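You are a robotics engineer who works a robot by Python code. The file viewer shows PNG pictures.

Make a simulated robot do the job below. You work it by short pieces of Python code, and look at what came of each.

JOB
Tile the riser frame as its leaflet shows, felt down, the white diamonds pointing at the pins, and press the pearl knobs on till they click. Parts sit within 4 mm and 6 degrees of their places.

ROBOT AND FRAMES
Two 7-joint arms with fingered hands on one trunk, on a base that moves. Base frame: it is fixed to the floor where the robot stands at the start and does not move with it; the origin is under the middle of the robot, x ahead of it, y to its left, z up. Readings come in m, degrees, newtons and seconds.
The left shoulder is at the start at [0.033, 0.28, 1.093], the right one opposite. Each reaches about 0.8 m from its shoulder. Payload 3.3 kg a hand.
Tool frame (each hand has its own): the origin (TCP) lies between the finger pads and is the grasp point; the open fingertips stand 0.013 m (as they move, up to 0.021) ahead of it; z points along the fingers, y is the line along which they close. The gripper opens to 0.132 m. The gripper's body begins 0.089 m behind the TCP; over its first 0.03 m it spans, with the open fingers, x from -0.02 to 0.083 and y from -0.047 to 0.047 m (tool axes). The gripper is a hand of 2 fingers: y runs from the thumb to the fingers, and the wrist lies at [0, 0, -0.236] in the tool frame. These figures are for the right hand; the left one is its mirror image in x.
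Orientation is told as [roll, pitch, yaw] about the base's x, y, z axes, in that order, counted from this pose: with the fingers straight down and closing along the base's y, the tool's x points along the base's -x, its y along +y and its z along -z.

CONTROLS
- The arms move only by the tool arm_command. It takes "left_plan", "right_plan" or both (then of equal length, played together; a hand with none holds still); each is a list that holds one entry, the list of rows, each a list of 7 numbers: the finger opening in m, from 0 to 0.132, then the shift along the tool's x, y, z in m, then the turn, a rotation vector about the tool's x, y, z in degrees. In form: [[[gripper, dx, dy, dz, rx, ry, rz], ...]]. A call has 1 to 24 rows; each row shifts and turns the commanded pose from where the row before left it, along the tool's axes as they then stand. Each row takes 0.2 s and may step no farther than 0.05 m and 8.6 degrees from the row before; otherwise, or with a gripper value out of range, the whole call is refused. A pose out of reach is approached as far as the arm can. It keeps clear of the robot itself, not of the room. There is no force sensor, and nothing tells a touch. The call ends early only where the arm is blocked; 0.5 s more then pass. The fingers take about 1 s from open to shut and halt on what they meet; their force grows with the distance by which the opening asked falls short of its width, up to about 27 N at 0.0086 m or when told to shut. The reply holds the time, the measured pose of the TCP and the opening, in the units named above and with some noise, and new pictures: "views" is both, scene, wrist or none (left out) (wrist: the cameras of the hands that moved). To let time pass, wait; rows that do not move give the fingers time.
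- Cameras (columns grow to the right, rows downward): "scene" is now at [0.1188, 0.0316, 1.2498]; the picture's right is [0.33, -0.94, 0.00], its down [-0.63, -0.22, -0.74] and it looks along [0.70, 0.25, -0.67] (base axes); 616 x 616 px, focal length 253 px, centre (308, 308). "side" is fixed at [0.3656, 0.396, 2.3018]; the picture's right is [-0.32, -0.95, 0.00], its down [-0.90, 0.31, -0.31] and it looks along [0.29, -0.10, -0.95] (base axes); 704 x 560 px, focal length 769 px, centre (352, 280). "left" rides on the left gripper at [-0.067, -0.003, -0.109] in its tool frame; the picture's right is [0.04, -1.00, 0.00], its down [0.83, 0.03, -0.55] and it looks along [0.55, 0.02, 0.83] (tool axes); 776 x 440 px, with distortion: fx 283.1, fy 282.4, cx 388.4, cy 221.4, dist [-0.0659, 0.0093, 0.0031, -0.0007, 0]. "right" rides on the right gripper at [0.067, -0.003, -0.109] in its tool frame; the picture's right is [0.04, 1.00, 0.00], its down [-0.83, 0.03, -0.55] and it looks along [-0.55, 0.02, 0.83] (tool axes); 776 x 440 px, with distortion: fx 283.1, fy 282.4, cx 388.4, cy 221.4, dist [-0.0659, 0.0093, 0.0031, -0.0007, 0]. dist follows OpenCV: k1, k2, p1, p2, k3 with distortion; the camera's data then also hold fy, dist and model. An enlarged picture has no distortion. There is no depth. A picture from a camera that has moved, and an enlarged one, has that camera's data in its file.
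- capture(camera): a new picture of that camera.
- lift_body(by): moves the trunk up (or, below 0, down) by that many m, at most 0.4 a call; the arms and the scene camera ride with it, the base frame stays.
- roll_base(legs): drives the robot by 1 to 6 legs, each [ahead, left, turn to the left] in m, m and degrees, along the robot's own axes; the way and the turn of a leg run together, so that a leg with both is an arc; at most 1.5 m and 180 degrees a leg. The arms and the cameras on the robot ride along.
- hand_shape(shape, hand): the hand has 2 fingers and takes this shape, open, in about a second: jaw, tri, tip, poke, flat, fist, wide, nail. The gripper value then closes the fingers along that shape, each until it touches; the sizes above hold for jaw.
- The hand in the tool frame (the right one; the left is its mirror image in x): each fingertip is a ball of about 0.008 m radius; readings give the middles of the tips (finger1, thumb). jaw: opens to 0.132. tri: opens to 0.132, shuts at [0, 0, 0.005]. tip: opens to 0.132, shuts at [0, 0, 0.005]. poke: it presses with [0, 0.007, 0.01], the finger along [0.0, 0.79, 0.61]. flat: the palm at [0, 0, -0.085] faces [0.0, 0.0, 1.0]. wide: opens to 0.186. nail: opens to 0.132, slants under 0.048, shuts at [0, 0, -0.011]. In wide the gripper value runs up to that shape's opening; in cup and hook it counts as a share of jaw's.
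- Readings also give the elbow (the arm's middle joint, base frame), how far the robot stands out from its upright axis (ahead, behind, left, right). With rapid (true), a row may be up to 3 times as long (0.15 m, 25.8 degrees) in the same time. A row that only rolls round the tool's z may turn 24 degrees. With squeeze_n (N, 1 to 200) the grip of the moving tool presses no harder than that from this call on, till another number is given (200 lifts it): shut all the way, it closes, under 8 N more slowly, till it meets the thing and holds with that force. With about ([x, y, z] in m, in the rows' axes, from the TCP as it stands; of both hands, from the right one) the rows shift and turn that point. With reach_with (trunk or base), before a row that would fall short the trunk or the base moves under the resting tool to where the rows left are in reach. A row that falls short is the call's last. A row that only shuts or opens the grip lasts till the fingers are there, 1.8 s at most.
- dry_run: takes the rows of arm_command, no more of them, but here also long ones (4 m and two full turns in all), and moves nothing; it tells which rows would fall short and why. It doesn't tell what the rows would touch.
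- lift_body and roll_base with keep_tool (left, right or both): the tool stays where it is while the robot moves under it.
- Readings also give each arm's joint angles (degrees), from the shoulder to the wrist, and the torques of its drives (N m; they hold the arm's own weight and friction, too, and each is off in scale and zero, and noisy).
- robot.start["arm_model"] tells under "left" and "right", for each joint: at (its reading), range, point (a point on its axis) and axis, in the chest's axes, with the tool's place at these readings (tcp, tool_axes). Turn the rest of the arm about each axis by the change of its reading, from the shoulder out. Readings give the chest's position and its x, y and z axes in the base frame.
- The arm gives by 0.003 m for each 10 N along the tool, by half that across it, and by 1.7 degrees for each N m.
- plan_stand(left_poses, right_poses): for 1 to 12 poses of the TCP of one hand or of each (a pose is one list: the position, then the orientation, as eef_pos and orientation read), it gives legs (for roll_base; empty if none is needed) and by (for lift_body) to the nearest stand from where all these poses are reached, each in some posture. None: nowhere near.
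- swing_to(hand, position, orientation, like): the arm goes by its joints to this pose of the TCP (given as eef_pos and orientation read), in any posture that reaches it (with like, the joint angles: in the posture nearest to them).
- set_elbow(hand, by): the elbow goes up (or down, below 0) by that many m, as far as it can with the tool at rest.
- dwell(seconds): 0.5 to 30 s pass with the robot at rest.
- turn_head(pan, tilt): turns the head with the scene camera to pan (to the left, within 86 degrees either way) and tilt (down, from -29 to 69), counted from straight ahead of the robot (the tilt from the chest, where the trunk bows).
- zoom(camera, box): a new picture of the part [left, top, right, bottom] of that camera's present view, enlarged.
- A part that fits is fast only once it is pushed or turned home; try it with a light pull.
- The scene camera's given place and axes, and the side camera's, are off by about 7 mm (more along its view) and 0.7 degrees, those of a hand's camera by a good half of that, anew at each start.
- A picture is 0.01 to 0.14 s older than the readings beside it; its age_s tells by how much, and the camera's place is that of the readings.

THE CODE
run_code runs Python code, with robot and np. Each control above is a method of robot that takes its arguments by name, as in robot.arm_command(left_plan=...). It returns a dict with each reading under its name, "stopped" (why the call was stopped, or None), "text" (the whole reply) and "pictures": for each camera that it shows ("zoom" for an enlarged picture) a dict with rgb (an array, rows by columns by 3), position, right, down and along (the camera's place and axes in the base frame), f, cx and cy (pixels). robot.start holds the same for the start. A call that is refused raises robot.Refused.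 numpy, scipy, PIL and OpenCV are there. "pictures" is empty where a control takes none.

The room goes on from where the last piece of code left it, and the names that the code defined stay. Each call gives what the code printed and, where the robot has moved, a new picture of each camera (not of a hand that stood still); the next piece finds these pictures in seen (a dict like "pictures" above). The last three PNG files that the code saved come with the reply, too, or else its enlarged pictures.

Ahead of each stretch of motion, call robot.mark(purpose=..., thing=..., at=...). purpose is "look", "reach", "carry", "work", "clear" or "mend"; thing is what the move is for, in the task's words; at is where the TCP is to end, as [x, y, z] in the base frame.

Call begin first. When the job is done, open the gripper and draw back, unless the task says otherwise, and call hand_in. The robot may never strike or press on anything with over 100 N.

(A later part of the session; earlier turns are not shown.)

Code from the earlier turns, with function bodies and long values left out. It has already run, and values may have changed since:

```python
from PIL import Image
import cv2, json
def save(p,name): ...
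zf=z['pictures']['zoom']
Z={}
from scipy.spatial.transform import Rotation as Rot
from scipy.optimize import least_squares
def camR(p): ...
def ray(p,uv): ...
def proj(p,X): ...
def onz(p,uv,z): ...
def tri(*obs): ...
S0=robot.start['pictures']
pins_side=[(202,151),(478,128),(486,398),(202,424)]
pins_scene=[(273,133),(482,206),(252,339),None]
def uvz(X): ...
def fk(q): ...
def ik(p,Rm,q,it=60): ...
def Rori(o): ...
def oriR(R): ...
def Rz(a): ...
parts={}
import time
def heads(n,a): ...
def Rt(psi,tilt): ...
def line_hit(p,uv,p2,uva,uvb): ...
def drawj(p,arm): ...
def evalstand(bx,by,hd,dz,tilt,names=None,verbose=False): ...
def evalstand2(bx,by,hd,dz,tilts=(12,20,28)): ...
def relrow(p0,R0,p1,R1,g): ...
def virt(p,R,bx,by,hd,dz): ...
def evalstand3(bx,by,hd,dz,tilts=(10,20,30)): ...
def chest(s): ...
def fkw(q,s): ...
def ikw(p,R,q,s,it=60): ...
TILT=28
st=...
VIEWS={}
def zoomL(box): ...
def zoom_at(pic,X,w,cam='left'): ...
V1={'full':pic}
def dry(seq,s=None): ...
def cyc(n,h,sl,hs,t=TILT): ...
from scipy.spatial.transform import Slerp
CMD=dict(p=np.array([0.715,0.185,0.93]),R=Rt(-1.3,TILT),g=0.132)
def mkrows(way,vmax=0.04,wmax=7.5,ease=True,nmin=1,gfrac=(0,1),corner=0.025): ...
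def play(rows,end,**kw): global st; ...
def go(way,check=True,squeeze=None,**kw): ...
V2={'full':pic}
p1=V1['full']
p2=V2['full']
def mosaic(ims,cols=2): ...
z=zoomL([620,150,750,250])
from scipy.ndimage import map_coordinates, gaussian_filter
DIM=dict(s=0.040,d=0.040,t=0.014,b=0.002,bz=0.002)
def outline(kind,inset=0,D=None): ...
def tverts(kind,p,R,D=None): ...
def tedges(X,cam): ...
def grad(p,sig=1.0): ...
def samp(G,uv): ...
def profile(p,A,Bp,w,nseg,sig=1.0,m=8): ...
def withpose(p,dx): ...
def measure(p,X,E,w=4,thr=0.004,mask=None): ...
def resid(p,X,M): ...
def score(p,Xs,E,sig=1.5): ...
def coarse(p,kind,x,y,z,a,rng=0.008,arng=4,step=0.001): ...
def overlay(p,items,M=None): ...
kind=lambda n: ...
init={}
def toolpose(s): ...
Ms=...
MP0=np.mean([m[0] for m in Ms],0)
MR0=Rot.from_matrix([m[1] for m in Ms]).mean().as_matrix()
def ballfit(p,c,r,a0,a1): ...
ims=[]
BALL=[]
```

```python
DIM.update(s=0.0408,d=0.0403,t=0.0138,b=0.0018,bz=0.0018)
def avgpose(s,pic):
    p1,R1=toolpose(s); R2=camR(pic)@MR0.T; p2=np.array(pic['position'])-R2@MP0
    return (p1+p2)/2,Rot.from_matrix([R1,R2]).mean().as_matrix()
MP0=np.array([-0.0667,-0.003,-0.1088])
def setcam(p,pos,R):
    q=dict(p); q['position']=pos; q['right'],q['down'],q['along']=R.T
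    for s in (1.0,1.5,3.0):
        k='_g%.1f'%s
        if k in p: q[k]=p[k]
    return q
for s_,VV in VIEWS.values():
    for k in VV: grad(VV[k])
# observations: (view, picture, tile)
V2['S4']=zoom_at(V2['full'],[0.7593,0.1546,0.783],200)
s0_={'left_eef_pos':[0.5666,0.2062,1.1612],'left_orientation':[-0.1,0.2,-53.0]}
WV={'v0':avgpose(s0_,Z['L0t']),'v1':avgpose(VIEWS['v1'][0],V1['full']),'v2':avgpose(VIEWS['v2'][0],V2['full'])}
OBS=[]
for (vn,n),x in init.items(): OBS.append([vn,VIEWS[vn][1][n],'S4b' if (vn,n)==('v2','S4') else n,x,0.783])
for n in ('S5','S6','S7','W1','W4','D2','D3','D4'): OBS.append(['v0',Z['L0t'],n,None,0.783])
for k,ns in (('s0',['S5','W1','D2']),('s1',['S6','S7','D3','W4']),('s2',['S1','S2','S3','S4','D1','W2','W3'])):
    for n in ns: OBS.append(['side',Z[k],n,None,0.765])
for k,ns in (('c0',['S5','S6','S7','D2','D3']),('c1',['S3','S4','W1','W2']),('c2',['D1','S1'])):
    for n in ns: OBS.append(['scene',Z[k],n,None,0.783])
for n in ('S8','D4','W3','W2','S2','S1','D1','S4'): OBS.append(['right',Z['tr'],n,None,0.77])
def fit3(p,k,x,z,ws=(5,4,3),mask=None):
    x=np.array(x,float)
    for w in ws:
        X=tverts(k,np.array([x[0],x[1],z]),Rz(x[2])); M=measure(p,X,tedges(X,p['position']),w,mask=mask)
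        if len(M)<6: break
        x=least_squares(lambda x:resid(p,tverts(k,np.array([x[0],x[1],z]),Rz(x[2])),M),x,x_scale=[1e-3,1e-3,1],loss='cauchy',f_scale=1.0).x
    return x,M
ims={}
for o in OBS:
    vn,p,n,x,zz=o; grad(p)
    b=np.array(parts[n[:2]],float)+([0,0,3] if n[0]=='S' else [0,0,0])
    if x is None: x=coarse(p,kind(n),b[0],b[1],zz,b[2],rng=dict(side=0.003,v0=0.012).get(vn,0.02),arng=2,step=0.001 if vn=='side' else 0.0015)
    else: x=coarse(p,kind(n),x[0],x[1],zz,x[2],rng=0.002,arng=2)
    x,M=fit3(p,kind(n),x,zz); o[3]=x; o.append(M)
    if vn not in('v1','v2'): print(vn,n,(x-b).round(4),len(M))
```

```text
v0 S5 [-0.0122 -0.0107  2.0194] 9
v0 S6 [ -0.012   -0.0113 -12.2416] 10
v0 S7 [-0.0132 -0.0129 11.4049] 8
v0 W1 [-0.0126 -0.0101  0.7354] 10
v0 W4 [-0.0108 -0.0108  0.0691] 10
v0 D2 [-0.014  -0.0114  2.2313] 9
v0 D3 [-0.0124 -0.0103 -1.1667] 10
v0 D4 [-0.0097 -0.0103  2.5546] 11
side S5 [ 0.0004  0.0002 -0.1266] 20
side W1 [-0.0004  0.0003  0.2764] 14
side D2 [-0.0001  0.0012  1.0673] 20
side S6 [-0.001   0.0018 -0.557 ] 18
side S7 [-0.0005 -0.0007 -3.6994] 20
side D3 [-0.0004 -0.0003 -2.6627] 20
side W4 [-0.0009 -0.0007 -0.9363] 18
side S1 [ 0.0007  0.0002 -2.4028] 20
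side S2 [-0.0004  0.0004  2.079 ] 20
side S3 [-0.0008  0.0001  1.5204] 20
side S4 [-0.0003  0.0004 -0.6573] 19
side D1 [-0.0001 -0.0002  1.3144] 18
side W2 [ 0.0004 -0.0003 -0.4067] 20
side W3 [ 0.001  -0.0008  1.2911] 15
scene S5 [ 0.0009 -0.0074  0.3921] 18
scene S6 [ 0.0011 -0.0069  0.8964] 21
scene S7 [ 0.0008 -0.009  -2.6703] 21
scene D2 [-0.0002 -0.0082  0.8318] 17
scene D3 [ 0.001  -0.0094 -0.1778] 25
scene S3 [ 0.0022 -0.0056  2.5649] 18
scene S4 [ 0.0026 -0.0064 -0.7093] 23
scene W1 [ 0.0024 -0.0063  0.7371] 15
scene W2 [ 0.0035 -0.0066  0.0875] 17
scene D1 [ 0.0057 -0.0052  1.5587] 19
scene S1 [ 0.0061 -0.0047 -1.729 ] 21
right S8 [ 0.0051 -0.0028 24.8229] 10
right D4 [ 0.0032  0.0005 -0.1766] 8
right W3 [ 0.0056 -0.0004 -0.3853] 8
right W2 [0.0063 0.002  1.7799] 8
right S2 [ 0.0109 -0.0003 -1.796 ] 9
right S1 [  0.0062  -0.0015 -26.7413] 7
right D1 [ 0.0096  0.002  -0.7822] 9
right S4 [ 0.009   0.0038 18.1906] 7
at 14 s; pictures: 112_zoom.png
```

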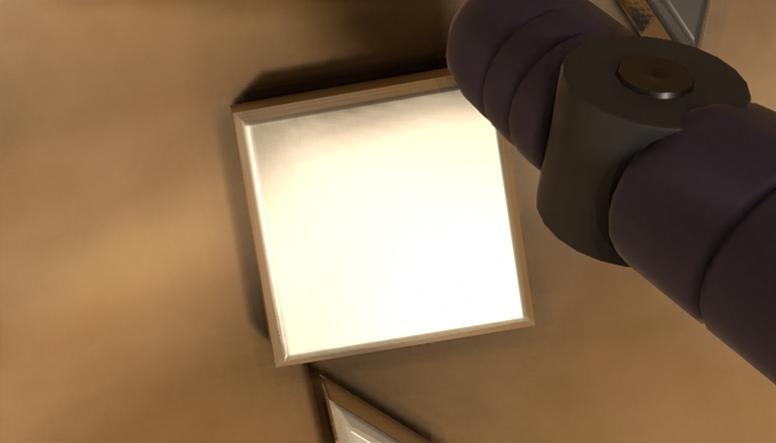

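```python
def measure(p,X,E,w=4,thr=0.004,mask=None,segl=22):
    uv=proj(p,X); out=[]; H,W=p['rgb'].shape[:2]
    for a,b,ty in E:
        L=np.linalg.norm(uv[a]-uv[b])
        if L<18: continue
        if max(uv[a][0],uv[b][0])<0 or min(uv[a][0],uv[b][0])>W or max(uv[a][1],uv[b][1])<0 or min(uv[a][1],uv[b][1])>H: continue
        ns=int(np.clip(L/segl,1,7)); r,offs,C,n=profile(p,uv[a],uv[b],w+1,ns)
        for k in range(ns):
            c=C[k]
            if not(6<c[0]<W-6 and 6<c[1]<H-6): continue
            if mask is not None and mask[int(c[1]),int(c[0])]: continue
            y=r[k]; pk=[i for i in range(1,len(y)-1) if y[i]>=y[i-1] and y[i]>y[i+1] and y[i]>thr]
            if not pk: continue
            i=max(pk,key=lambda i:np.sqrt(y[i])*np.exp(-0.5*(offs[i]/(0.6*w))**2))
            o=offs[i]+0.25*(y[i-1]-y[i+1])/(y[i-1]-2*y[i]+y[i+1])
            out.append((a,b,*(c+o*n),min(1,np.sqrt(y[i]/0.03))*(0.5 if ty=='t' else 1)))
    return np.array(out).reshape(-1,5)
def fit3(p,k,x,z,ws=(5,4,3),mask=None):
    x=np.array(x,float); x0=x.copy()
    for w in ws:
        X=tverts(k,np.array([x[0],x[1],z]),Rz(x[2])); M=measure(p,X,tedges(X,p['position']),w,mask=mask)
        if len(M)<6: break
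        x=least_squares(lambda x:np.r_[resid(p,tverts(k,np.array([x[0],x[1],z]),Rz(x[2])),M),(x-x0)/[0.002,0.002,3]],x,x_scale=[1e-3,1e-3,1],loss='soft_l1',f_scale=1.0).x
    return x,M
OBS=[o for o in OBS if o[0]!='right' and not(o[0]=='v0' and o[2] in('S6','S7')) and (o[0],o[2])!=('v1','W3')]
for o in OBS: o[3],o[5]=fit3(o[1],kind(o[2]),o[3],o[4])
names=sorted({o[2] for o in OBS}); vns=['v0','v1','v2','side','scene']
T0={n:np.array([o[3] for o in OBS if o[2]==n][0]) for n in names}
def unpack(x):
    m=x[:6]; D=dict(s=x[6],d=x[7],t=x[8],b=x[9],bz=x[10]); zt=x[11]; rb=x[12:14]
    dv={v:x[14+6*i:20+6*i] for i,v in enumerate(vns)}; o=14+6*len(vns)
    return m,D,zt,rb,dv,{n:x[o+3*i:o+3*i+3] for i,n in enumerate(names)}
def mount(m): return MP0+m[:3],Rot.from_rotvec(m[3:]).as_matrix()@MR0
def camof(vn,p,m,dv):
    if vn in WV:
        tp,R=WV[vn]; tp=tp+dv[vn][:3]; R=Rot.from_rotvec(dv[vn][3:]).as_matrix()@R; mp,mR=mount(m)
        return setcam(p,tp+R@mp,R@mR)
    return withpose(p,dv[vn])
def ballres(m,rb):
    out=[]; mp,mR=mount(m)
    for vn,key,fi,pts in BALL:
        s_,VV=VIEWS[vn]; p=VV[key]; c=mR.T@(np.array(s_['left_fingertips'][fi])-mp); d=np.linalg.norm(c)
        if vn=='v1': pts=pts[18:] if fi==0 else pts[:22]
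        ry=np.c_[(pts[:,0]-p['cx'])/p['f'],(pts[:,1]-p['cy'])/p['f'],np.ones(len(pts))]; ry/=np.linalg.norm(ry,axis=1)[:,None]
        out.append((np.linalg.norm(np.cross(ry,c),axis=1)-rb[fi])/0.0003/np.sqrt(len(pts)/4))
    return np.concatenate(out)
def bres(x):
    m,D,zt,rb,dv,T=unpack(x); r=[m[:3]/0.004,m[3:]/np.radians(0.45),(rb-[0.008,0.009])/0.0007,ballres(m,rb)]
    for v in vns: r.append(dv[v]/(np.r_[[0.0006]*3,[np.radians(0.1)]*3] if v in WV else np.r_[0.007,0.007,0.012,[np.radians(0.7)]*3]))
    for vn,p,n,_,_,M in OBS:
        r.append(resid(camof(vn,p,m,dv),tverts(kind(n),np.array([*T[n][:2],zt]),Rz(T[n][2]),D),M)*0.6)
    return np.concatenate(r)
x=np.r_[np.zeros(6),[DIM[k] for k in('s','d','t','b','bz')],0.783,0.008,0.009,np.zeros(6*len(vns)),np.concatenate([T0[n] for n in names])]
xs=np.r_[[1e-3]*3,[3e-3]*3,[1e-3]*8,([1e-3]*3+[3e-3]*3)*len(vns),[1e-3,1e-3,1]*len(names)]
t0=time.time()
for it in range(3):
    s=least_squares(bres,x,x_scale=xs,loss='linear' if it==0 else 'soft_l1',max_nfev=8); x=s.x; m,D,zt,rb,dv,T=unpack(x); DIM.update(D)
    print(it,s.cost,len(s.fun),'mount',m[:3]*1e3,np.degrees(m[3:]),{k:round(v*1e3,2) for k,v in D.items()},zt,rb,time.time()-t0)
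    for o in OBS:
        p=camof(o[0],o[1],m,dv); X=tverts(kind(o[2]),np.array([*T[o[2]][:2],zt]),Rz(T[o[2]][2])); o[5]=measure(p,X,tedges(X,p['position']),3)
for v in vns: print(v,dv[v][:3]*1e3,np.degrees(dv[v][3:]))
for n in names: print(n,T[n])
sd=np.sqrt(np.diag(np.linalg.inv(s.jac.T@s.jac))); print(sd[:14]*1e3); print(ballres(m,rb).round(1))
ims=[]
for o in OBS:
    if o[0]=='v2':
        p=camof(o[0],o[1],m,dv); X=tverts(kind(o[2]),np.array([*T[o[2]][:2],zt]),Rz(T[o[2]][2])); ims.append(overlay(p,[(X,tedges(X,p['position']))]))
Image.fromarray(mosaic(ims[:4])).save('c0.png'); Image.fromarray(mosaic(ims[4:])).save('c1.png')
```

```text
0 493.82821133070684 2410 mount [-0.1132  7.199   3.8744] [-0.0159  0.1373  0.0265] {'s': np.float64(41.12), 'd': np.float64(40.67), 't': np.float64(13.56), 'b': np.float64(1.78), 'bz': np.float64(1.65)} 0.7785925426106981 [0.0081 0.0089] 12.056185960769653
1 313.31896652541866 2420 mount [-0.1843  7.2222  3.9245] [-0.019   0.1783  0.0209] {'s': np.float64(41.2), 'd': np.float64(40.76), 't': np.float64(13.2), 'b': np.float64(1.82), 'bz': np.float64(1.61)} 0.7787637409486308 [0.0081 0.0089] 27.043729782104492
2 278.1971509893213 2437 mount [-0.2137  7.1519  3.9435] [-0.0337  0.1941  0.0441] {'s': np.float64(41.24), 'd': np.float64(40.83), 't': np.float64(13.02), 'b': np.float64(1.84), 'bz': np.float64(1.56)} 0.7788396860885318 [0.0081 0.0089] 40.66463756561279
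v0 [ 0.2463  0.3513 -0.0972] [ 0.0504 -0.044   0.0244]
v1 [-0.3537 -0.4635  0.3501] [ 0.0092 -0.0139 -0.0559]
v2 [ 0.1355  0.0797 -0.2038] [0.0125 0.0139 0.0404]
side [ 3.3458  3.1047 -4.9094] [ 0.1194  0.0526 -0.2978]
scene [-0.9548  5.0897 -2.7545] [-0.1387 -0.3701  0.3696]
D1 [0.8185 0.1193 9.3391]
D2 [ 0.7305  0.3982 35.6743]
D3 [  0.5877   0.3519 -86.6794]
D4 [  0.596    0.115  -44.2045]
S1 [ 0.8534  0.0525 29.6855]
S2 [0.7841 0.0229 1.2618]
S3 [ 0.8443  0.2104 -5.4365]
S4 [0.7835 0.1822 1.4868]
S4b [0.7612 0.1614 6.7606]
S5 [ 0.7853  0.3327 13.0144]
S6 [ 0.6905  0.3057 -7.813 ]
S7 [  0.6521   0.3686 -22.1803]
W1 [0.7762 0.2593 2.86  ]
W2 [ 0.7006  0.151  32.4316]
W3 [  0.6941   0.0361 -36.715 ]
W4 [ 0.6071  0.2349 27.6211]
[0.3021 0.3347 0.4661 1.3637 1.525  2.2117 0.1354 0.1371 0.088  0.031  0.0668 1.0922 0.247  0.2305]
[ 0.2  0.3  0.5  0.6  0.5  0.3  0.4  0.4  0.3  0.1  0.1  0.1  0.1  0.2  0.3  0.2  0.2  0.2  0.2  0.2  0.2  0.2  0.3  0.3  0.3  0.3  0.3  0.2  0.2
  0.1  0.1  0.1  0.1  0.1 -0.  -0.1 -0.1 -0.1 -0.1 -0.1 -0.  -0.2 -0.2 -0.2 -0.3  0.1 -0.4 -0.5 -0.5 -0.5 -0.5 -0.4 -0.6 -0.7 -0.7 -0.4 -0.4 -0.4
 -0.4 -0.3 -0.3 -0.2 -0.2 -0.3 -0.3 -0.4 -0.4 -0.3 -0.4 -0.3 -0.1  0.1  0.1  0.   0.1  0.3  0.4  0.4  0.3  0.1 -0.4 -0.5 -0.5 -0.5 -0.4 -0.4 -0.3
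 -0.3 -0.3 -0.3 -0.5 -0.5 -0.4 -0.4 -0.4 -0.4 -0.2 -0.2 -0.   0.1  0.2  0.4  0.8  0.7  0.6  0.6  0.6  0.5  0.5  0.4  0.4  0.4  0.4  0.5  0.4  0.3
  0.2  0.   0.  -0.  -0.1 -0.2 -0.2 -0.2]
at 14 s; pictures: c0.png, c1.png
```

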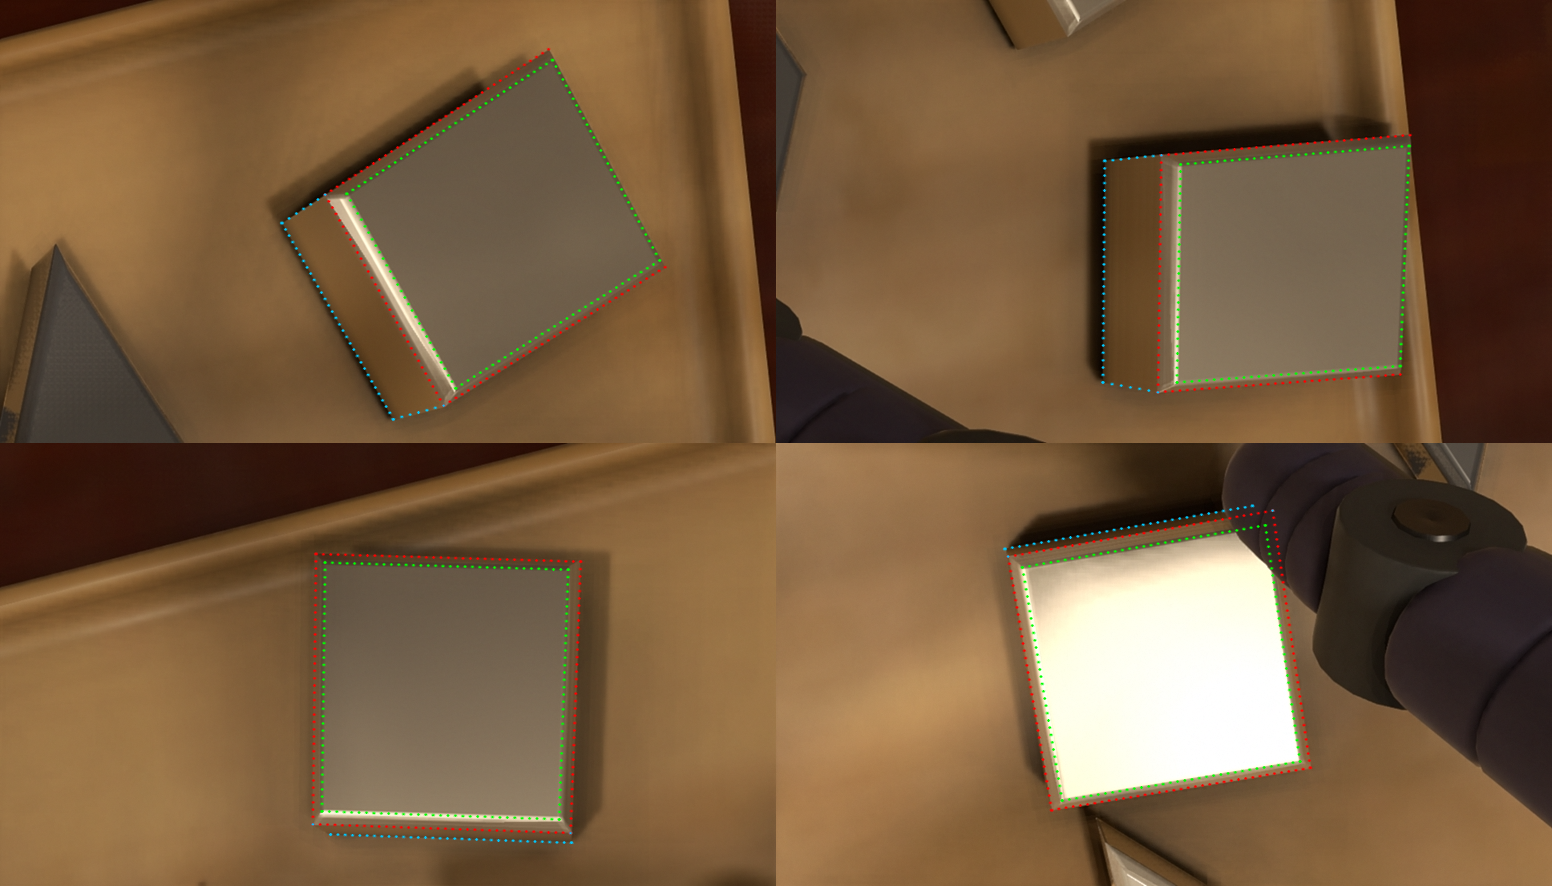

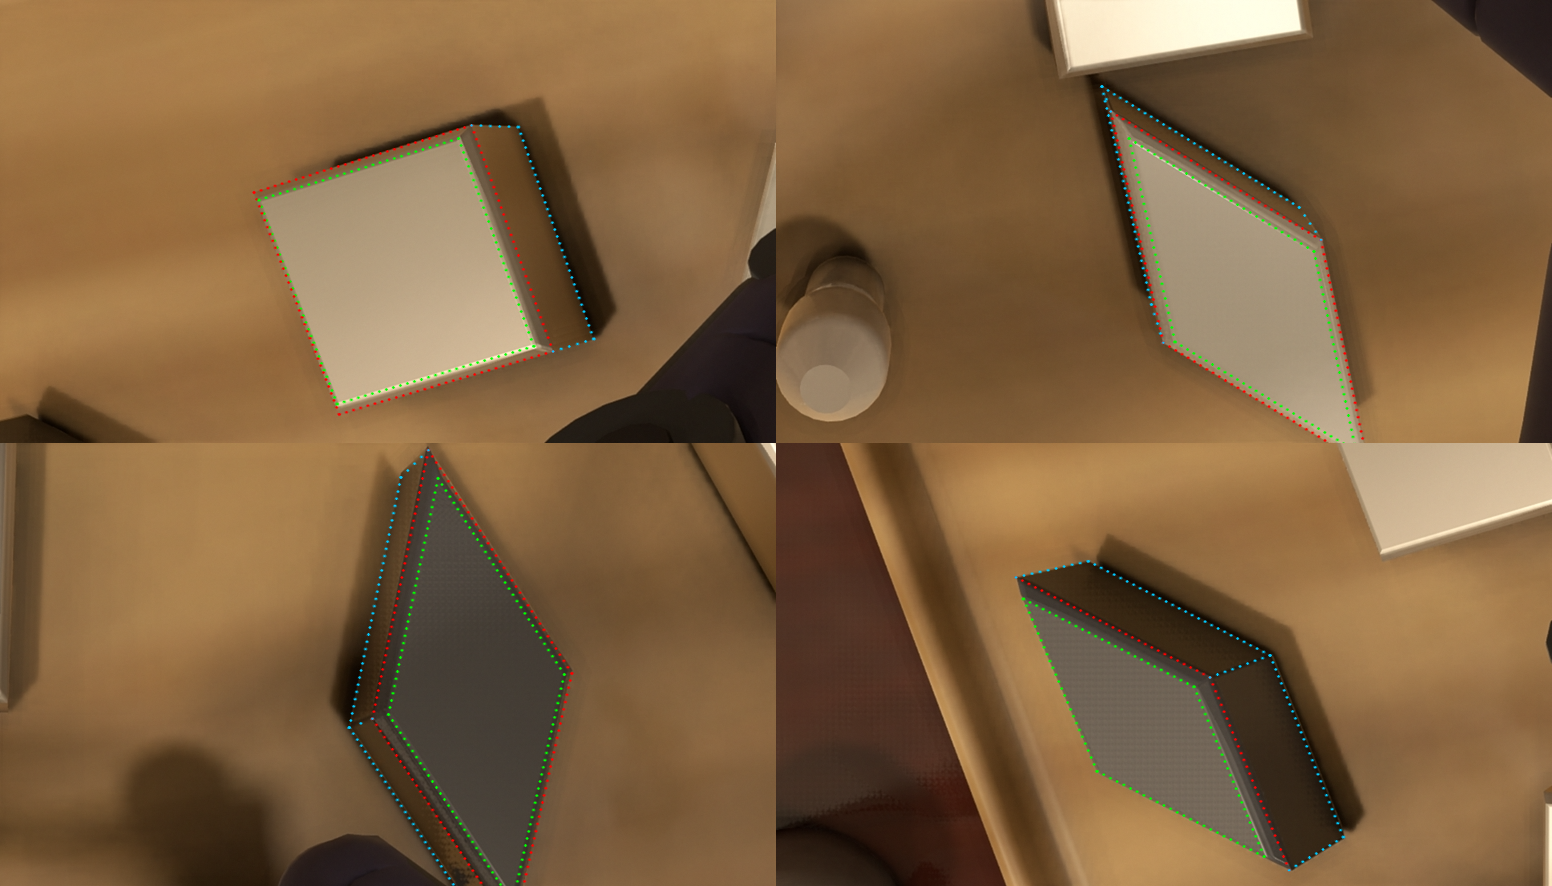

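```python
MNT=m.copy(); DV=dv; ZT=zt; MP,MR=mount(MNT)
for n in names:
    if n!='S4': parts[n[:2]]=list(T[n])
FR=dict(x=0.820,y=0.651,a=9.3,Rt=0.1018,Rr=0.0786,zr=0.783,dep=0.006,Ro=0.1195)
def fverts(F):
    an=np.radians(F['a']+22.5*np.arange(16)); r=np.where(np.arange(16)%2==0,F['Rt'],F['Rr'])
    S=np.c_[F['x']+r*np.cos(an),F['y']+r*np.sin(an),np.full(16,F['zr'])]
    O=np.c_[F['x']+F['Ro']*np.cos(an[1::2]),F['y']+F['Ro']*np.sin(an[1::2]),np.full(8,F['zr'])]
    return np.vstack([S,S-[0,0,F['dep']],O])
def fedges(X,cam,outer=True,floor=True):
    E=[]
    for k in range(16):
        j=(k+1)%16; E.append((k,j,'s')); d=X[j]-X[k]; n=np.array([-d[1],d[0],0]); n/=np.linalg.norm(n); v=cam-X[k]; v/=np.linalg.norm(v)
        if floor and n@v>0.15: E.append((16+k,16+j,'b'))
    if outer: E+=[(32+k,32+(k+1)%8,'t') for k in range(8)]
    return E
FV=[camof('side',zf,m,dv),camof('scene',Z['fs'],m,dv),camof('v0',Z['L0f'],m,dv),camof('v1',V1['frame'],m,dv)]
for a_,b_,c_ in zip(pins_side,pins_scene,[(183,262),(273,119),(505,276),(403,392)]):
    print(tri(*([(FV[0],a_),(FV[2],c_)]+([(FV[1],b_)] if b_ else []))))
for a_,b_,c_ in [((417,92),(358,144),(218,124)),((527,185),(468,183),(355,130)),((531,337),(472,261),(479,217)),((425,452),(349,334),None)]:
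    print(tri(*([(FV[0],a_),(FV[1],b_)]+([(FV[2],c_)] if c_ else []))))
ims=[overlay(p,[(fverts(FR),fedges(fverts(FR),p['position']))]) for p in FV]
Image.fromarray(mosaic(ims)).save('c0.png')
```

```text
(array([0.9053, 0.7024, 0.7873]), [0.0007, 0.0018, 0.0014])
(array([0.873 , 0.5658, 0.7871]), [0.0004, 0.0009, 0.0007])
(array([0.7361, 0.5978, 0.7872]), [0.0004, 0.0011, 0.0009])
(array([0.7688, 0.7362, 0.7837]), [0.0001, 0.0001])
(array([0.8875, 0.5992, 0.8013]), [0.0132, 0.0329, 0.0215])
(array([0.8277, 0.5398, 0.8146]), [0.0076, 0.0095, 0.0135])
(array([0.7626, 0.5402, 0.8135]), [0.0277, 0.0341, 0.0103])
(array([0.7485, 0.6073, 0.7718]), [0.0385, 0.0385])
at 14 s; pictures: c0.png
```

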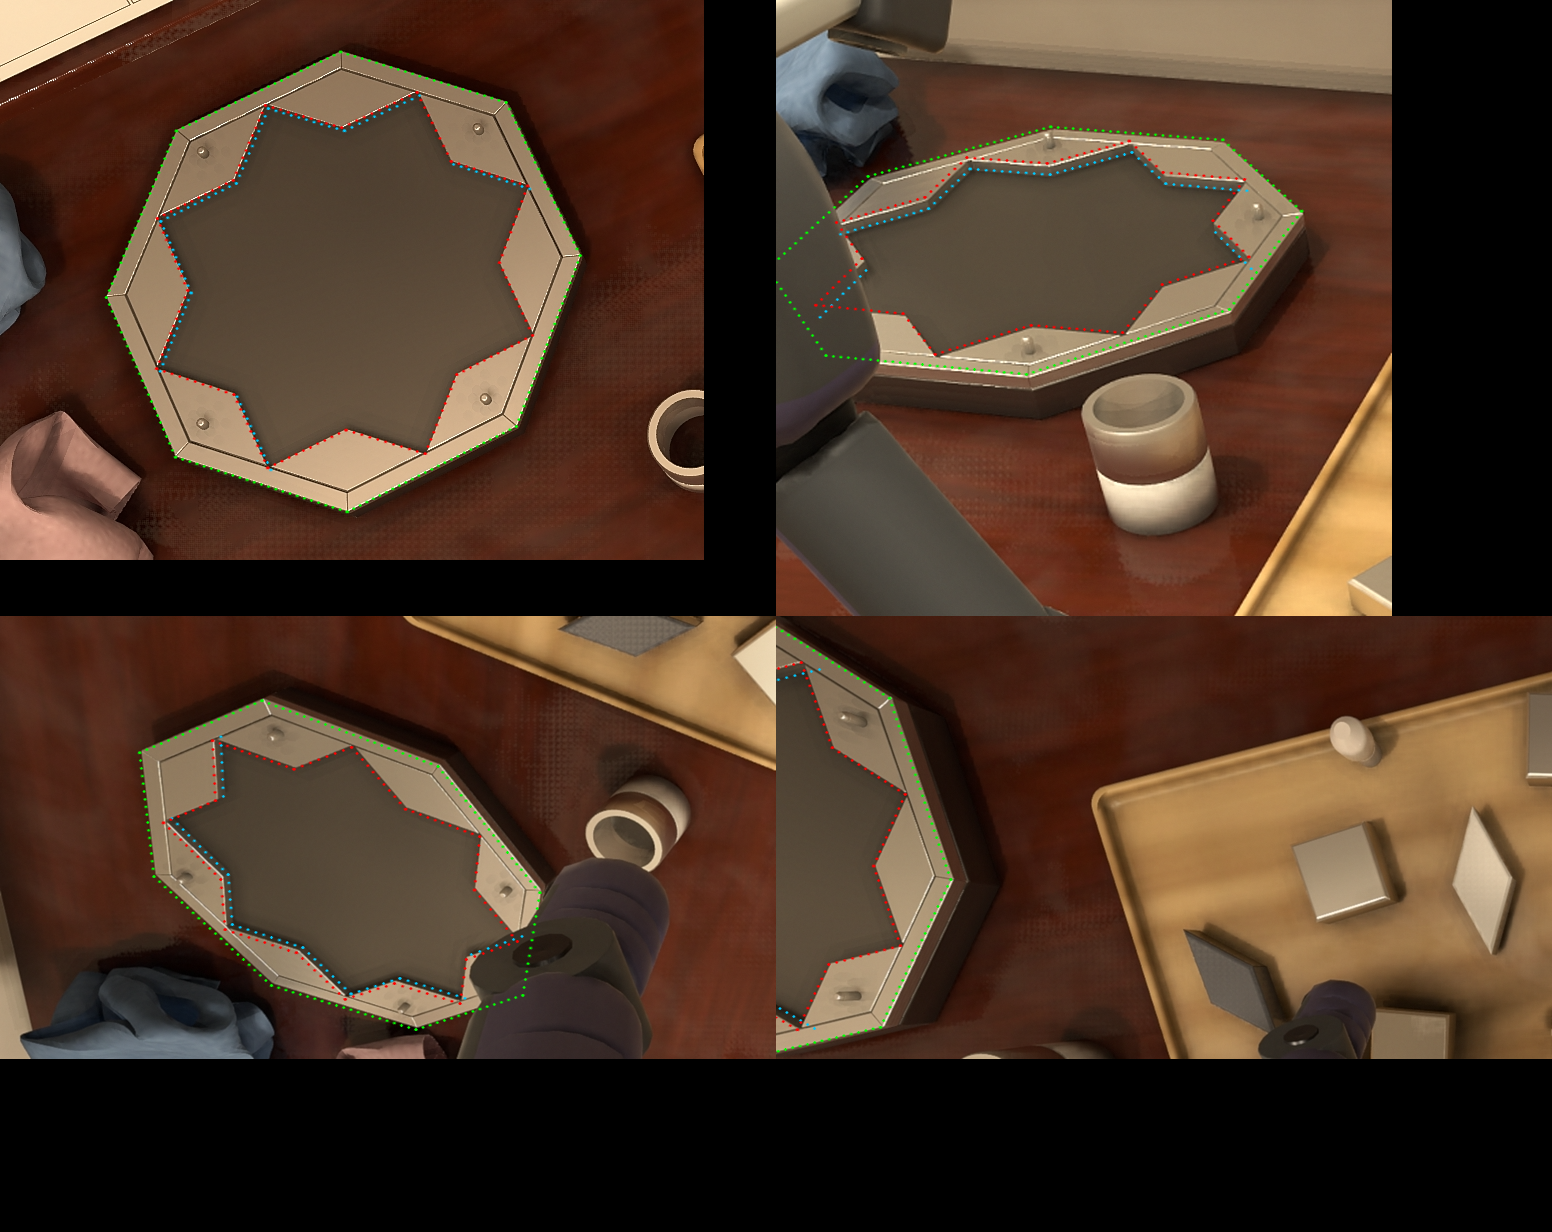

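```python
keys=list(FR); xf=np.array([FR[k] for k in keys])
for w in (5,4,3,3):
    F=dict(zip(keys,xf)); X=fverts(F); MM=[measure(p,X,fedges(X,p['position']),w) for p in FV]
    xf=least_squares(lambda x:np.concatenate([resid(p,fverts(dict(zip(keys,x))),M) for p,M in zip(FV,MM)]),xf,x_scale=[1e-3,1e-3,1]+[1e-3]*5,loss='cauchy').x
FR=dict(zip(keys,map(float,xf))); print(FR)
tp,R=WV['v2']; ACT=(tp+dv['v2'][:3],Rot.from_rotvec(dv['v2'][3:]).as_matrix()@R)
print('actual-cmd',(ACT[0]-CMD['p'])*1e3,np.degrees(Rot.from_matrix(ACT[1]@CMD['R'].T).as_rotvec()))
GP=np.array([0.0002,0.0,0.0052])   # middle between the pads, tool frame
class View:
    def __init__(s):
        s.st=st; s.full0=robot.capture(camera='left')['pictures']['left']; s.p,s.R=avgpose(st,s.full0); s.p0,s.R0=s.p.copy(),s.R.copy(); s.z={}; s.cmd=dict(CMD)
    def cam(s,pic,d=None):
        p,R=s.p,s.R
        if d is not None: p=s.p0+d[:3]; R=Rot.from_rotvec(d[3:]).as_matrix()@s.R0
        return setcam(pic,p+R@MP,R@MR)
    def zoom(s,key,X,w):
        s.z[key]=zoom_at(s.cam(s.full0),X,w); grad(s.z[key]); return s.cam(s.z[key])
    def mask(s,pic):
        M=np.zeros(pic['rgb'].shape[:2],np.uint8); c=s.cam(pic)
        for fi,sg in ((0,1),(1,-1)):
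            b=np.array(s.st['left_fingertips'][fi]); K=[(b,0.009+0.001*fi),(b+[0,sg*0.007,-0.008],0.0105+0.001*fi),(b+[0,sg*0.014,-0.016],0.0135+0.001*fi),(b+[0,sg*0.024,-0.038],0.0135),(np.array([0,sg*(0.02+0.3*abs(b[1])),-0.075]),0.013)]
            for (a,ra),(b2,rb_) in zip(K[:-1],K[1:]):
                for t in np.linspace(0,1,6):
                    X=s.p+s.R@(a*(1-t)+b2*t); u=proj(c,X)[0]; rr=(ra*(1-t)+rb_*t)*c['f']/((X-c['position'])@c['along'])
                    if abs(u).max()<1e4: cv2.circle(M,(int(u[0]),int(u[1])),int(rr),1,-1)
        return M
def look_tiles(ns,search=(),show=True,free=()):
    """place the tool against the mapped tiles; the tiles' own places are refitted too"""
    v=View(); P={}
    for n in ns:
        c=v.cam(v.full0); X=np.array([*parts[n][:2],ZT]); dist=(X-c['position'])@c['along']
        p=v.zoom(n,X,min(500,max(135,283*(0.105 if n[0]=='S' else 0.15)/dist))); mk=v.mask(v.z[n])
        x=coarse(p,kind(n),*parts[n][:2],ZT,parts[n][2],rng=0.003,arng=2); x,M=fit3(p,kind(n),x,ZT,mask=mk); P[n]=[x,M,mk]
    x=np.r_[np.zeros(6),np.concatenate([P[n][0] for n in ns])]
    def res(x):
        r=[x[:3]/0.0006,x[3:6]/np.radians(0.08)]
        for i,n in enumerate(ns):
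            t=x[6+3*i:9+3*i]; r.append(0.6*resid(v.cam(v.z[n],x[:6]),tverts(kind(n),np.array([t[0],t[1],ZT]),Rz(t[2])),P[n][1]))
            r.append((t-parts[n])/([0.0003,0.0003,0.3] if n not in free else [0.01,0.01,10]))
        return np.concatenate(r)
    for it in range(3):
        x=least_squares(res,x,x_scale=[1e-3]*3+[2e-3]*3+[1e-3,1e-3,1]*len(ns),loss='soft_l1').x; ims=[]
        for i,n in enumerate(ns):
            t=x[6+3*i:9+3*i]; p=v.cam(v.z[n],x[:6]); X=tverts(kind(n),np.array([t[0],t[1],ZT]),Rz(t[2])); E=tedges(X,p['position'])
            P[n][1]=measure(p,X,E,3,mask=P[n][2]); P[n][0]=t
            if it==2: ims.append(overlay(p,[(X,E)]))
    v.p=v.p0+x[:3]; v.R=Rot.from_rotvec(x[3:6]).as_matrix()@v.R0; v.tiles={n:P[n][0] for n in ns}; v.P=P
    print('pose corr',(x[:3]*1e3).round(2),np.degrees(x[3:6]).round(2),' actual-cmd',((v.p-CMD['p'])*1e3).round(2),np.degrees(Rot.from_matrix(v.R@CMD['R'].T).as_rotvec()).round(2))
    for i,n in enumerate(ns):
        t=P[n][0]; rr=resid(v.cam(v.z[n]),tverts(kind(n),np.array([t[0],t[1],ZT]),Rz(t[2])),P[n][1])
        print(' ',n,t.round(4),'vs map',((t-parts[n])*[1e3,1e3,1]).round(2),'n',len(rr),'med',np.median(abs(rr)).round(2))
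    if show: Image.fromarray(mosaic(ims[:2])).save('c0.png')
    return v
def cmd_for(p,R,act):
    """command that brings the tool to (p,R), given where it stands now for the present command"""
    return CMD['p']+(p-act[0]),R@act[1].T@CMD['R']
def grasp_pose(x,head,depth,tilt=TILT):
    R=Rt(head,tilt); return np.array([x[0],x[1],ZT-depth])-R@GP,R
g,Rg=grasp_pose(parts['S4'],parts['S4'][2],0.002)
pc,Rc_=cmd_for(g,Rg,ACT)
robot.mark(purpose='reach',thing='first square tile',at=list(map(float,g)))
r=go([(pc+[0.002,0.002,0.017],Rc_,0.052),(pc,Rc_,0.052)],vmax=0.018,wmax=4)
v=look_tiles(['S4','W2','D1','S3'],free=['S4'])
mid=v.p+v.R@np.mean(st['left_fingertips'],0); print('balls',v.p+(v.R@np.array(st['left_fingertips']).T).T,'tile',v.tiles['S4'],ZT)
im=v.z['S4']['rgb'].copy(); im[v.P['S4'][2]>0,0]+=30; Image.fromarray(im).save('c1.png')
```

```text
{'x': 0.8205264917722813, 'y': 0.6509498935425794, 'a': 9.220103461663927, 'Rt': 0.10217838641250308, 'Rr': 0.07817191401974674, 'zr': 0.7813641892876565, 'dep': 0.005344655351754318, 'Ro': 0.11978761534530595}
actual-cmd [-0.7262  1.7756 -0.3774] [0.2193 0.1746 0.0412]
t=15.6 rows=5 pos=[0.7589, 0.1583, 0.7818] d(mm)=[-0.7 -1.  -0.1] dr=[ 0.2  0.3 -0.2] w=0.0516 q=[19.7, 20.4, -27.0, 81.5, 22.9, -85.7, 149.2] elbow=[0.5382, 0.3893, 1.006] chest z=1.2578
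pose corr [-0.29  0.59 -0.13] [ 0.03 -0.11 -0.  ]  actual-cmd [-0.91  0.07 -0.12] [ 0.21  0.18 -0.29]
  S4 [0.7608 0.1613 6.7233] vs map [-0.38 -0.09 -0.04] n 56 med 0.83
  W2 [ 0.7004  0.151  32.3306] vs map [-0.16 -0.02 -0.1 ] n 63 med 0.18
  D1 [0.8185 0.1194 9.6523] vs map [0.02 0.01 0.31] n 72 med 0.38
  S3 [ 0.8445  0.2103 -5.135 ] vs map [ 0.23 -0.1   0.3 ] n 53 med 0.98
balls [[0.7571 0.1931 0.7772]
 [0.765  0.1261 0.7775]] tile [0.7608 0.1613 6.7233] 0.7788396860885318
at 16 s; pictures: scene, left, side, c0.png, c1.png
```

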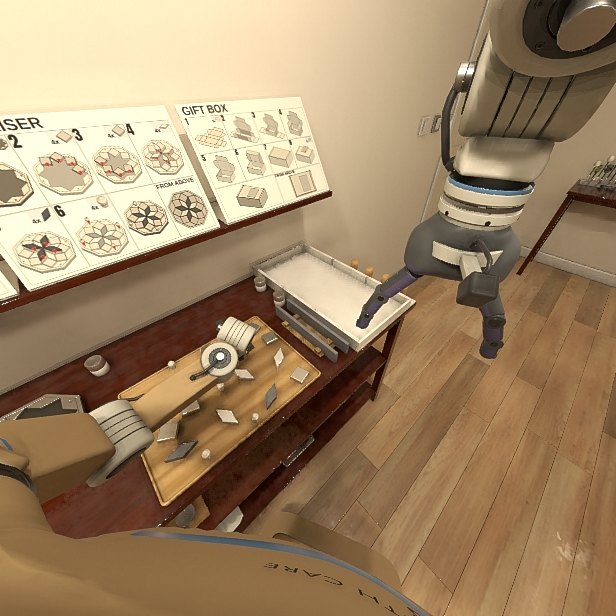

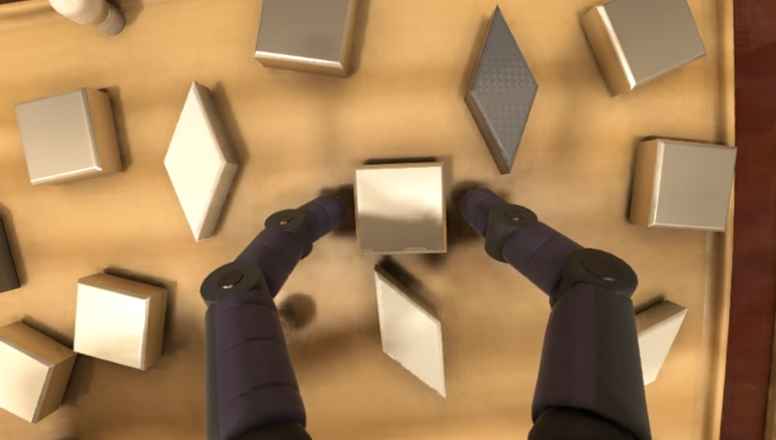

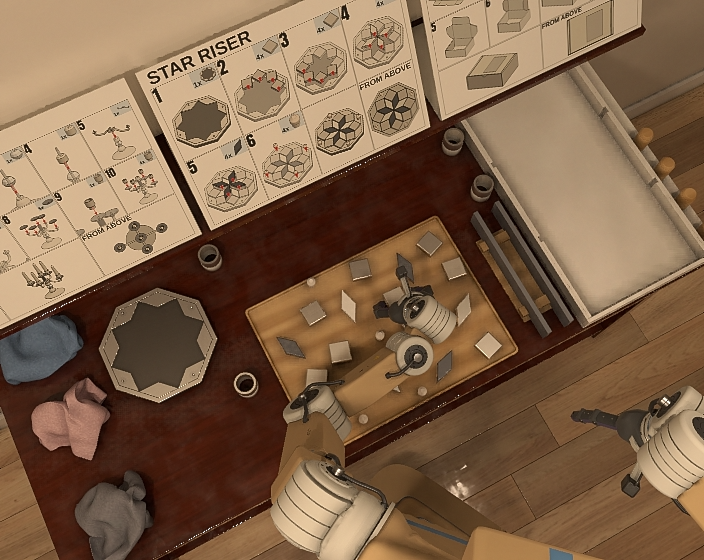

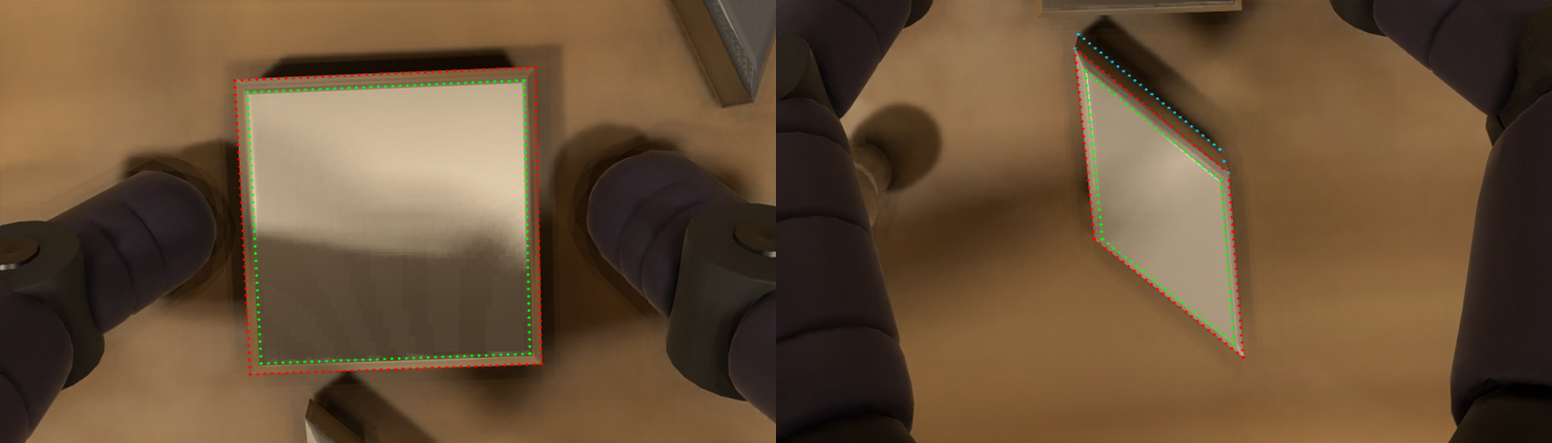

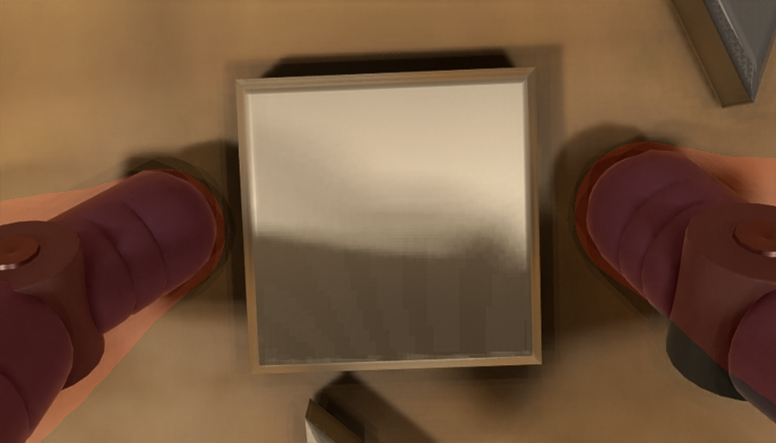

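```python
def grip(g,squeeze=None,n=1):
    return play([[g,0,0,0,0,0,0]]*n,(CMD['p'],CMD['R'],g),**({'squeeze_n':squeeze} if squeeze else {}))
HELD={}
def fit_held(v,k,p0,R0,sig=(0.002,0.002,0.002,3,3,3),show='c1.png'):
    """pose of the held tile in the tool frame"""
    X0=v.p+v.R@p0; p=v.zoom('held',X0,225 if k=='S' else 300); mk=v.mask(v.z['held'])
    def model(x): return tverts(k,v.p+v.R@p0+x[:3],Rot.from_rotvec(np.radians(x[3:])).as_matrix()@v.R@R0)
    x=np.zeros(6)
    for rg,sp,sg in ((0.003,0.0005,2.0),(0.0006,0.0002,1.5)):
        g=np.arange(-rg,rg+1e-9,sp); C=np.array([[i,j,dz,0,0,a] for a in (-1.5,0,1.5) for dz in (-0.0008,0,0.0008) for i in g for j in g]); C[:,2:]*=rg/0.003*0.6+0.4; C+=x
        base={a:model(np.r_[0,0,0,0,0,a]) for a in set(C[:,5])}
        x=C[np.argmax(score(p,np.array([base[c[5]]+c[:3] for c in C]),tedges(model(x),p['position']),sg))]
    for w in (5,4,3,3):
        X=model(x); E=tedges(X,p['position']); M=measure(p,X,E,w,mask=mk)
        x=least_squares(lambda x:np.r_[0.6*resid(p,model(x),M),x/np.array(sig)],x,x_scale=[1e-3]*3+[1]*3,loss='soft_l1').x
    pw=v.p+v.R@p0+x[:3]; Rw=Rot.from_rotvec(np.radians(x[3:])).as_matrix()@v.R@R0
    HELD.update(k=k,p=v.R.T@(pw-v.p),R=v.R.T@Rw); rr=resid(p,model(x),M)
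    B=v.p+(v.R@np.array(v.st['left_fingertips']).T).T
    print('held: moved',(x[:3]*1e3).round(2),x[3:].round(2),'| world',pw.round(4),'rpy',Rot.from_matrix(Rw).as_euler('xyz',degrees=True).round(2),'| balls in tile frame',((B-pw)@Rw*1e3).round(1).tolist(),'n',len(rr),'med',np.median(abs(rr)).round(2))
    v.held=(pw,Rw); v.heldim=overlay(p,[(model(x),E)])
    if show: Image.fromarray(v.heldim).save(show)
    return pw,Rw
x=v.tiles['S4']; p0=v.R.T@(np.array([x[0],x[1],ZT])-v.p); R0=v.R.T@Rz(x[2])
r=grip(0.0,squeeze=8); print(r['left_fingertips'])
v=look_tiles(['W2','D1','S3'],show=False)
fit_held(v,'S',p0,R0)
```

```text
t=16.9 rows=1 pos=[0.759, 0.1585, 0.7815] d(mm)=[-0.6 -0.8 -0.4] dr=[ 0.2  0.3 -0.2] w=0.0375 q=[19.6, 20.4, -26.9, 81.5, 22.8, -85.7, 149.1] elbow=[0.5409, 0.3912, 1.0038] chest z=1.2578
[[-0.0006, 0.0276, 0.0043], [-0.0001, -0.0262, 0.0045]]
pose corr [-0.1   0.7   0.04] [ 0.05 -0.11 -0.01]  actual-cmd [-0.65  0.33 -0.24] [ 0.24  0.2  -0.31]
  W2 [ 0.7001  0.151  32.3476] vs map [-0.45 -0.04 -0.08] n 64 med 0.22
  D1 [0.8185 0.1193 9.6673] vs map [ 0.07 -0.08  0.33] n 72 med 0.42
  S3 [ 0.8446  0.2104 -5.2239] vs map [ 0.27 -0.    0.21] n 53 med 0.9
held: moved [-0.52 -0.85  1.29] [-0.83 -0.8  -0.11] | world [0.7605 0.1607 0.78  ] rpy [-0.89 -0.68  6.6 ] | balls in tile frame [[1.0, 26.8, -1.4], [0.4, -27.0, -2.7]] n 45 med 0.75
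at 17 s; pictures: scene, left, side, c1.png
```

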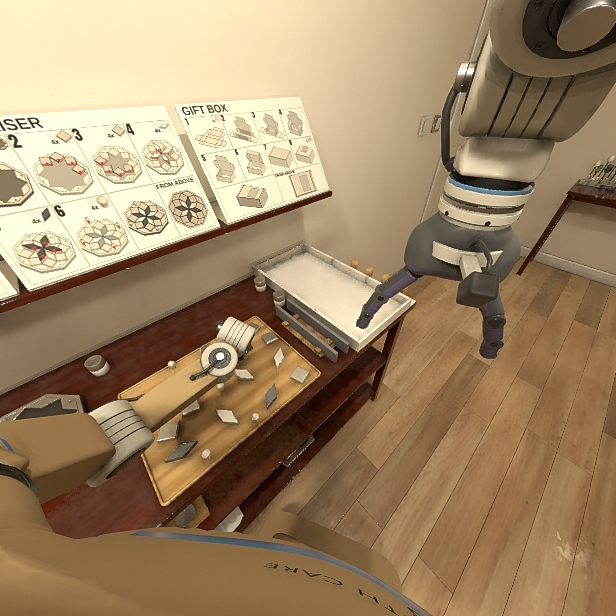

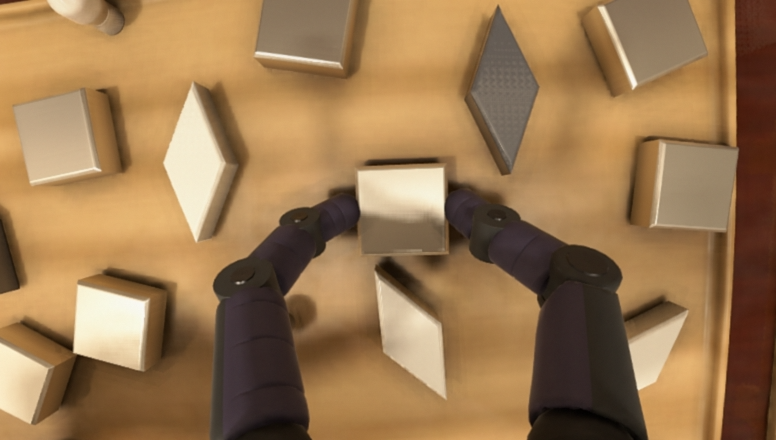

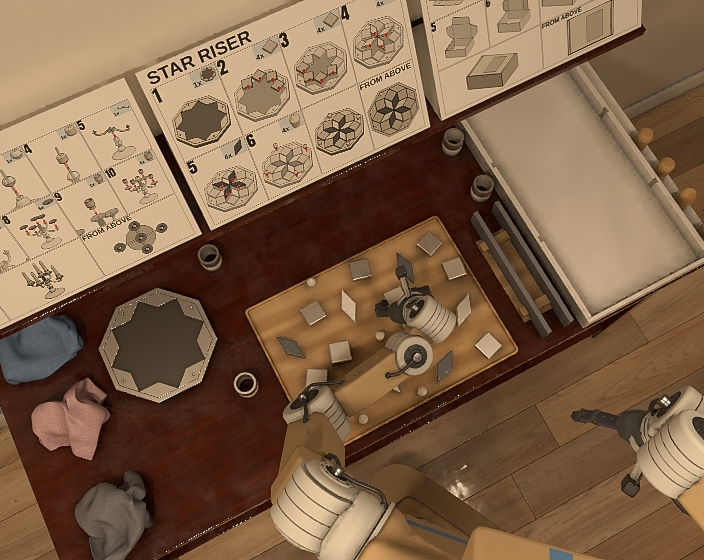

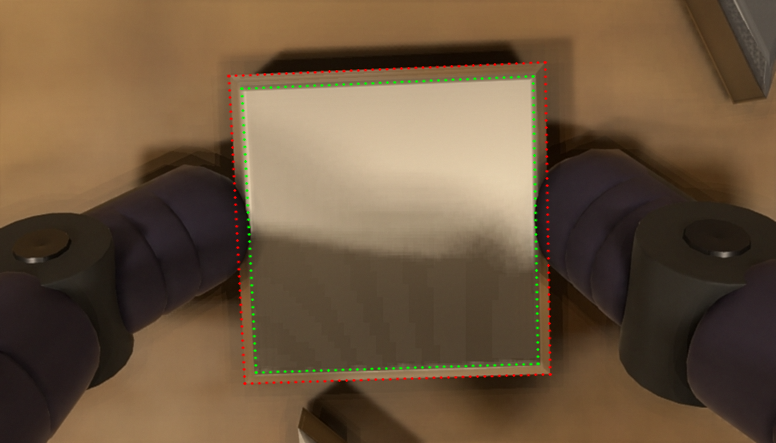

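```python
HELD.update(k='S',p=v.R.T@(np.array([0.7606,0.1607,ZT])-v.p),R=v.R.T@Rz(6.6))
ZF=lambda:FR['zr']-FR['dep']
def slot(n):
    k=int(n[1]); 
    if n[0]=='s': an=FR['a']+45*k; r=0.0717+0.0006; a=an+45
    else:
        an=FR['a']+22.5+90*k+(45 if n[0]=='d' else 0); a=an; r=dict(w=0.0388+0.0015,d=0.0388+0.0005,k=0.0993)[n[0]]
    return np.array([FR['x']+r*np.cos(np.radians(an)),FR['y']+r*np.sin(np.radians(an)),a])
def tool_for(x,ztop,head,level=True):
    """tool pose that puts the held tile at x=(x,y,yaw) with its top at ztop"""
    per=90 if HELD['k']=='S' else 180
    R0=Rt(head,TILT); Rw=R0@HELD['R']; e=Rot.from_matrix(Rw).as_euler('xyz',degrees=True)
    da=(x[2]-e[2]+per/2)%per-per/2
    R=Rz(e[2]+da)@HELD['R'].T if level else Rz(da)@R0
    return np.array([x[0],x[1],ztop])-R@HELD['p'],R
def carry(sl,head,zc=0.828,hover=0.008,via=None):
    pt,Rr=tool_for(slot(sl),(FR['zr'] if sl[0]=='s' else ZF()+DIM['t'])+hover+DIM['t'],head)
    p0,R0=CMD['p'],CMD['R']; d=pt-p0; L=np.linalg.norm(d[:2]); sl_=Slerp([0,1],Rot.from_matrix([R0,Rr]))
    zend=pt[2]+0.012
    way=[(p0+[0,0,0.022],R0,0)]
    for f,z in ((0.07/L,zc),(0.55,zc),(1-0.06/L,max(zend,0.822))): way.append((np.r_[(p0+f*d)[:2],z],sl_(min(1,f*1.05)).as_matrix(),0))
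    way.append((pt,Rr,0))
    robot.mark(purpose='carry',thing=THING,at=list(map(float,pt-[0,0,hover])))
    return go(way,vmax=0.04,wmax=7)
THING='first square tile'
r=carry('s6',54); print(r['left_fingertips'])
v=View(); 
fit_held(v,'S',HELD['p'],HELD['R'])
```

```text
t=20.0 rows=13 pos=[0.831, 0.5782, 0.8056] d(mm)=[-0.8  0.5  0.4] dr=[0.  0.2 0.1] w=0.0372 q=[-6.5, 25.0, 37.4, 86.3, 33.3, -85.8, 127.9] elbow=[0.5043, 0.524, 1.0006] chest z=1.2586
[[-0.0006, 0.0276, 0.0043], [-0.0001, -0.0262, 0.0045]]
held: moved [-0.05  0.03  0.86] [ 0.64 -1.41 -0.03] | world [0.8317 0.5806 0.8037] rpy [-0.62 -1.28 54.25] | balls in tile frame [[0.9, 26.7, -1.2], [0.4, -27.1, -2.4]] n 45 med 0.52
at 20 s; pictures: scene, left, side, c1.png
```

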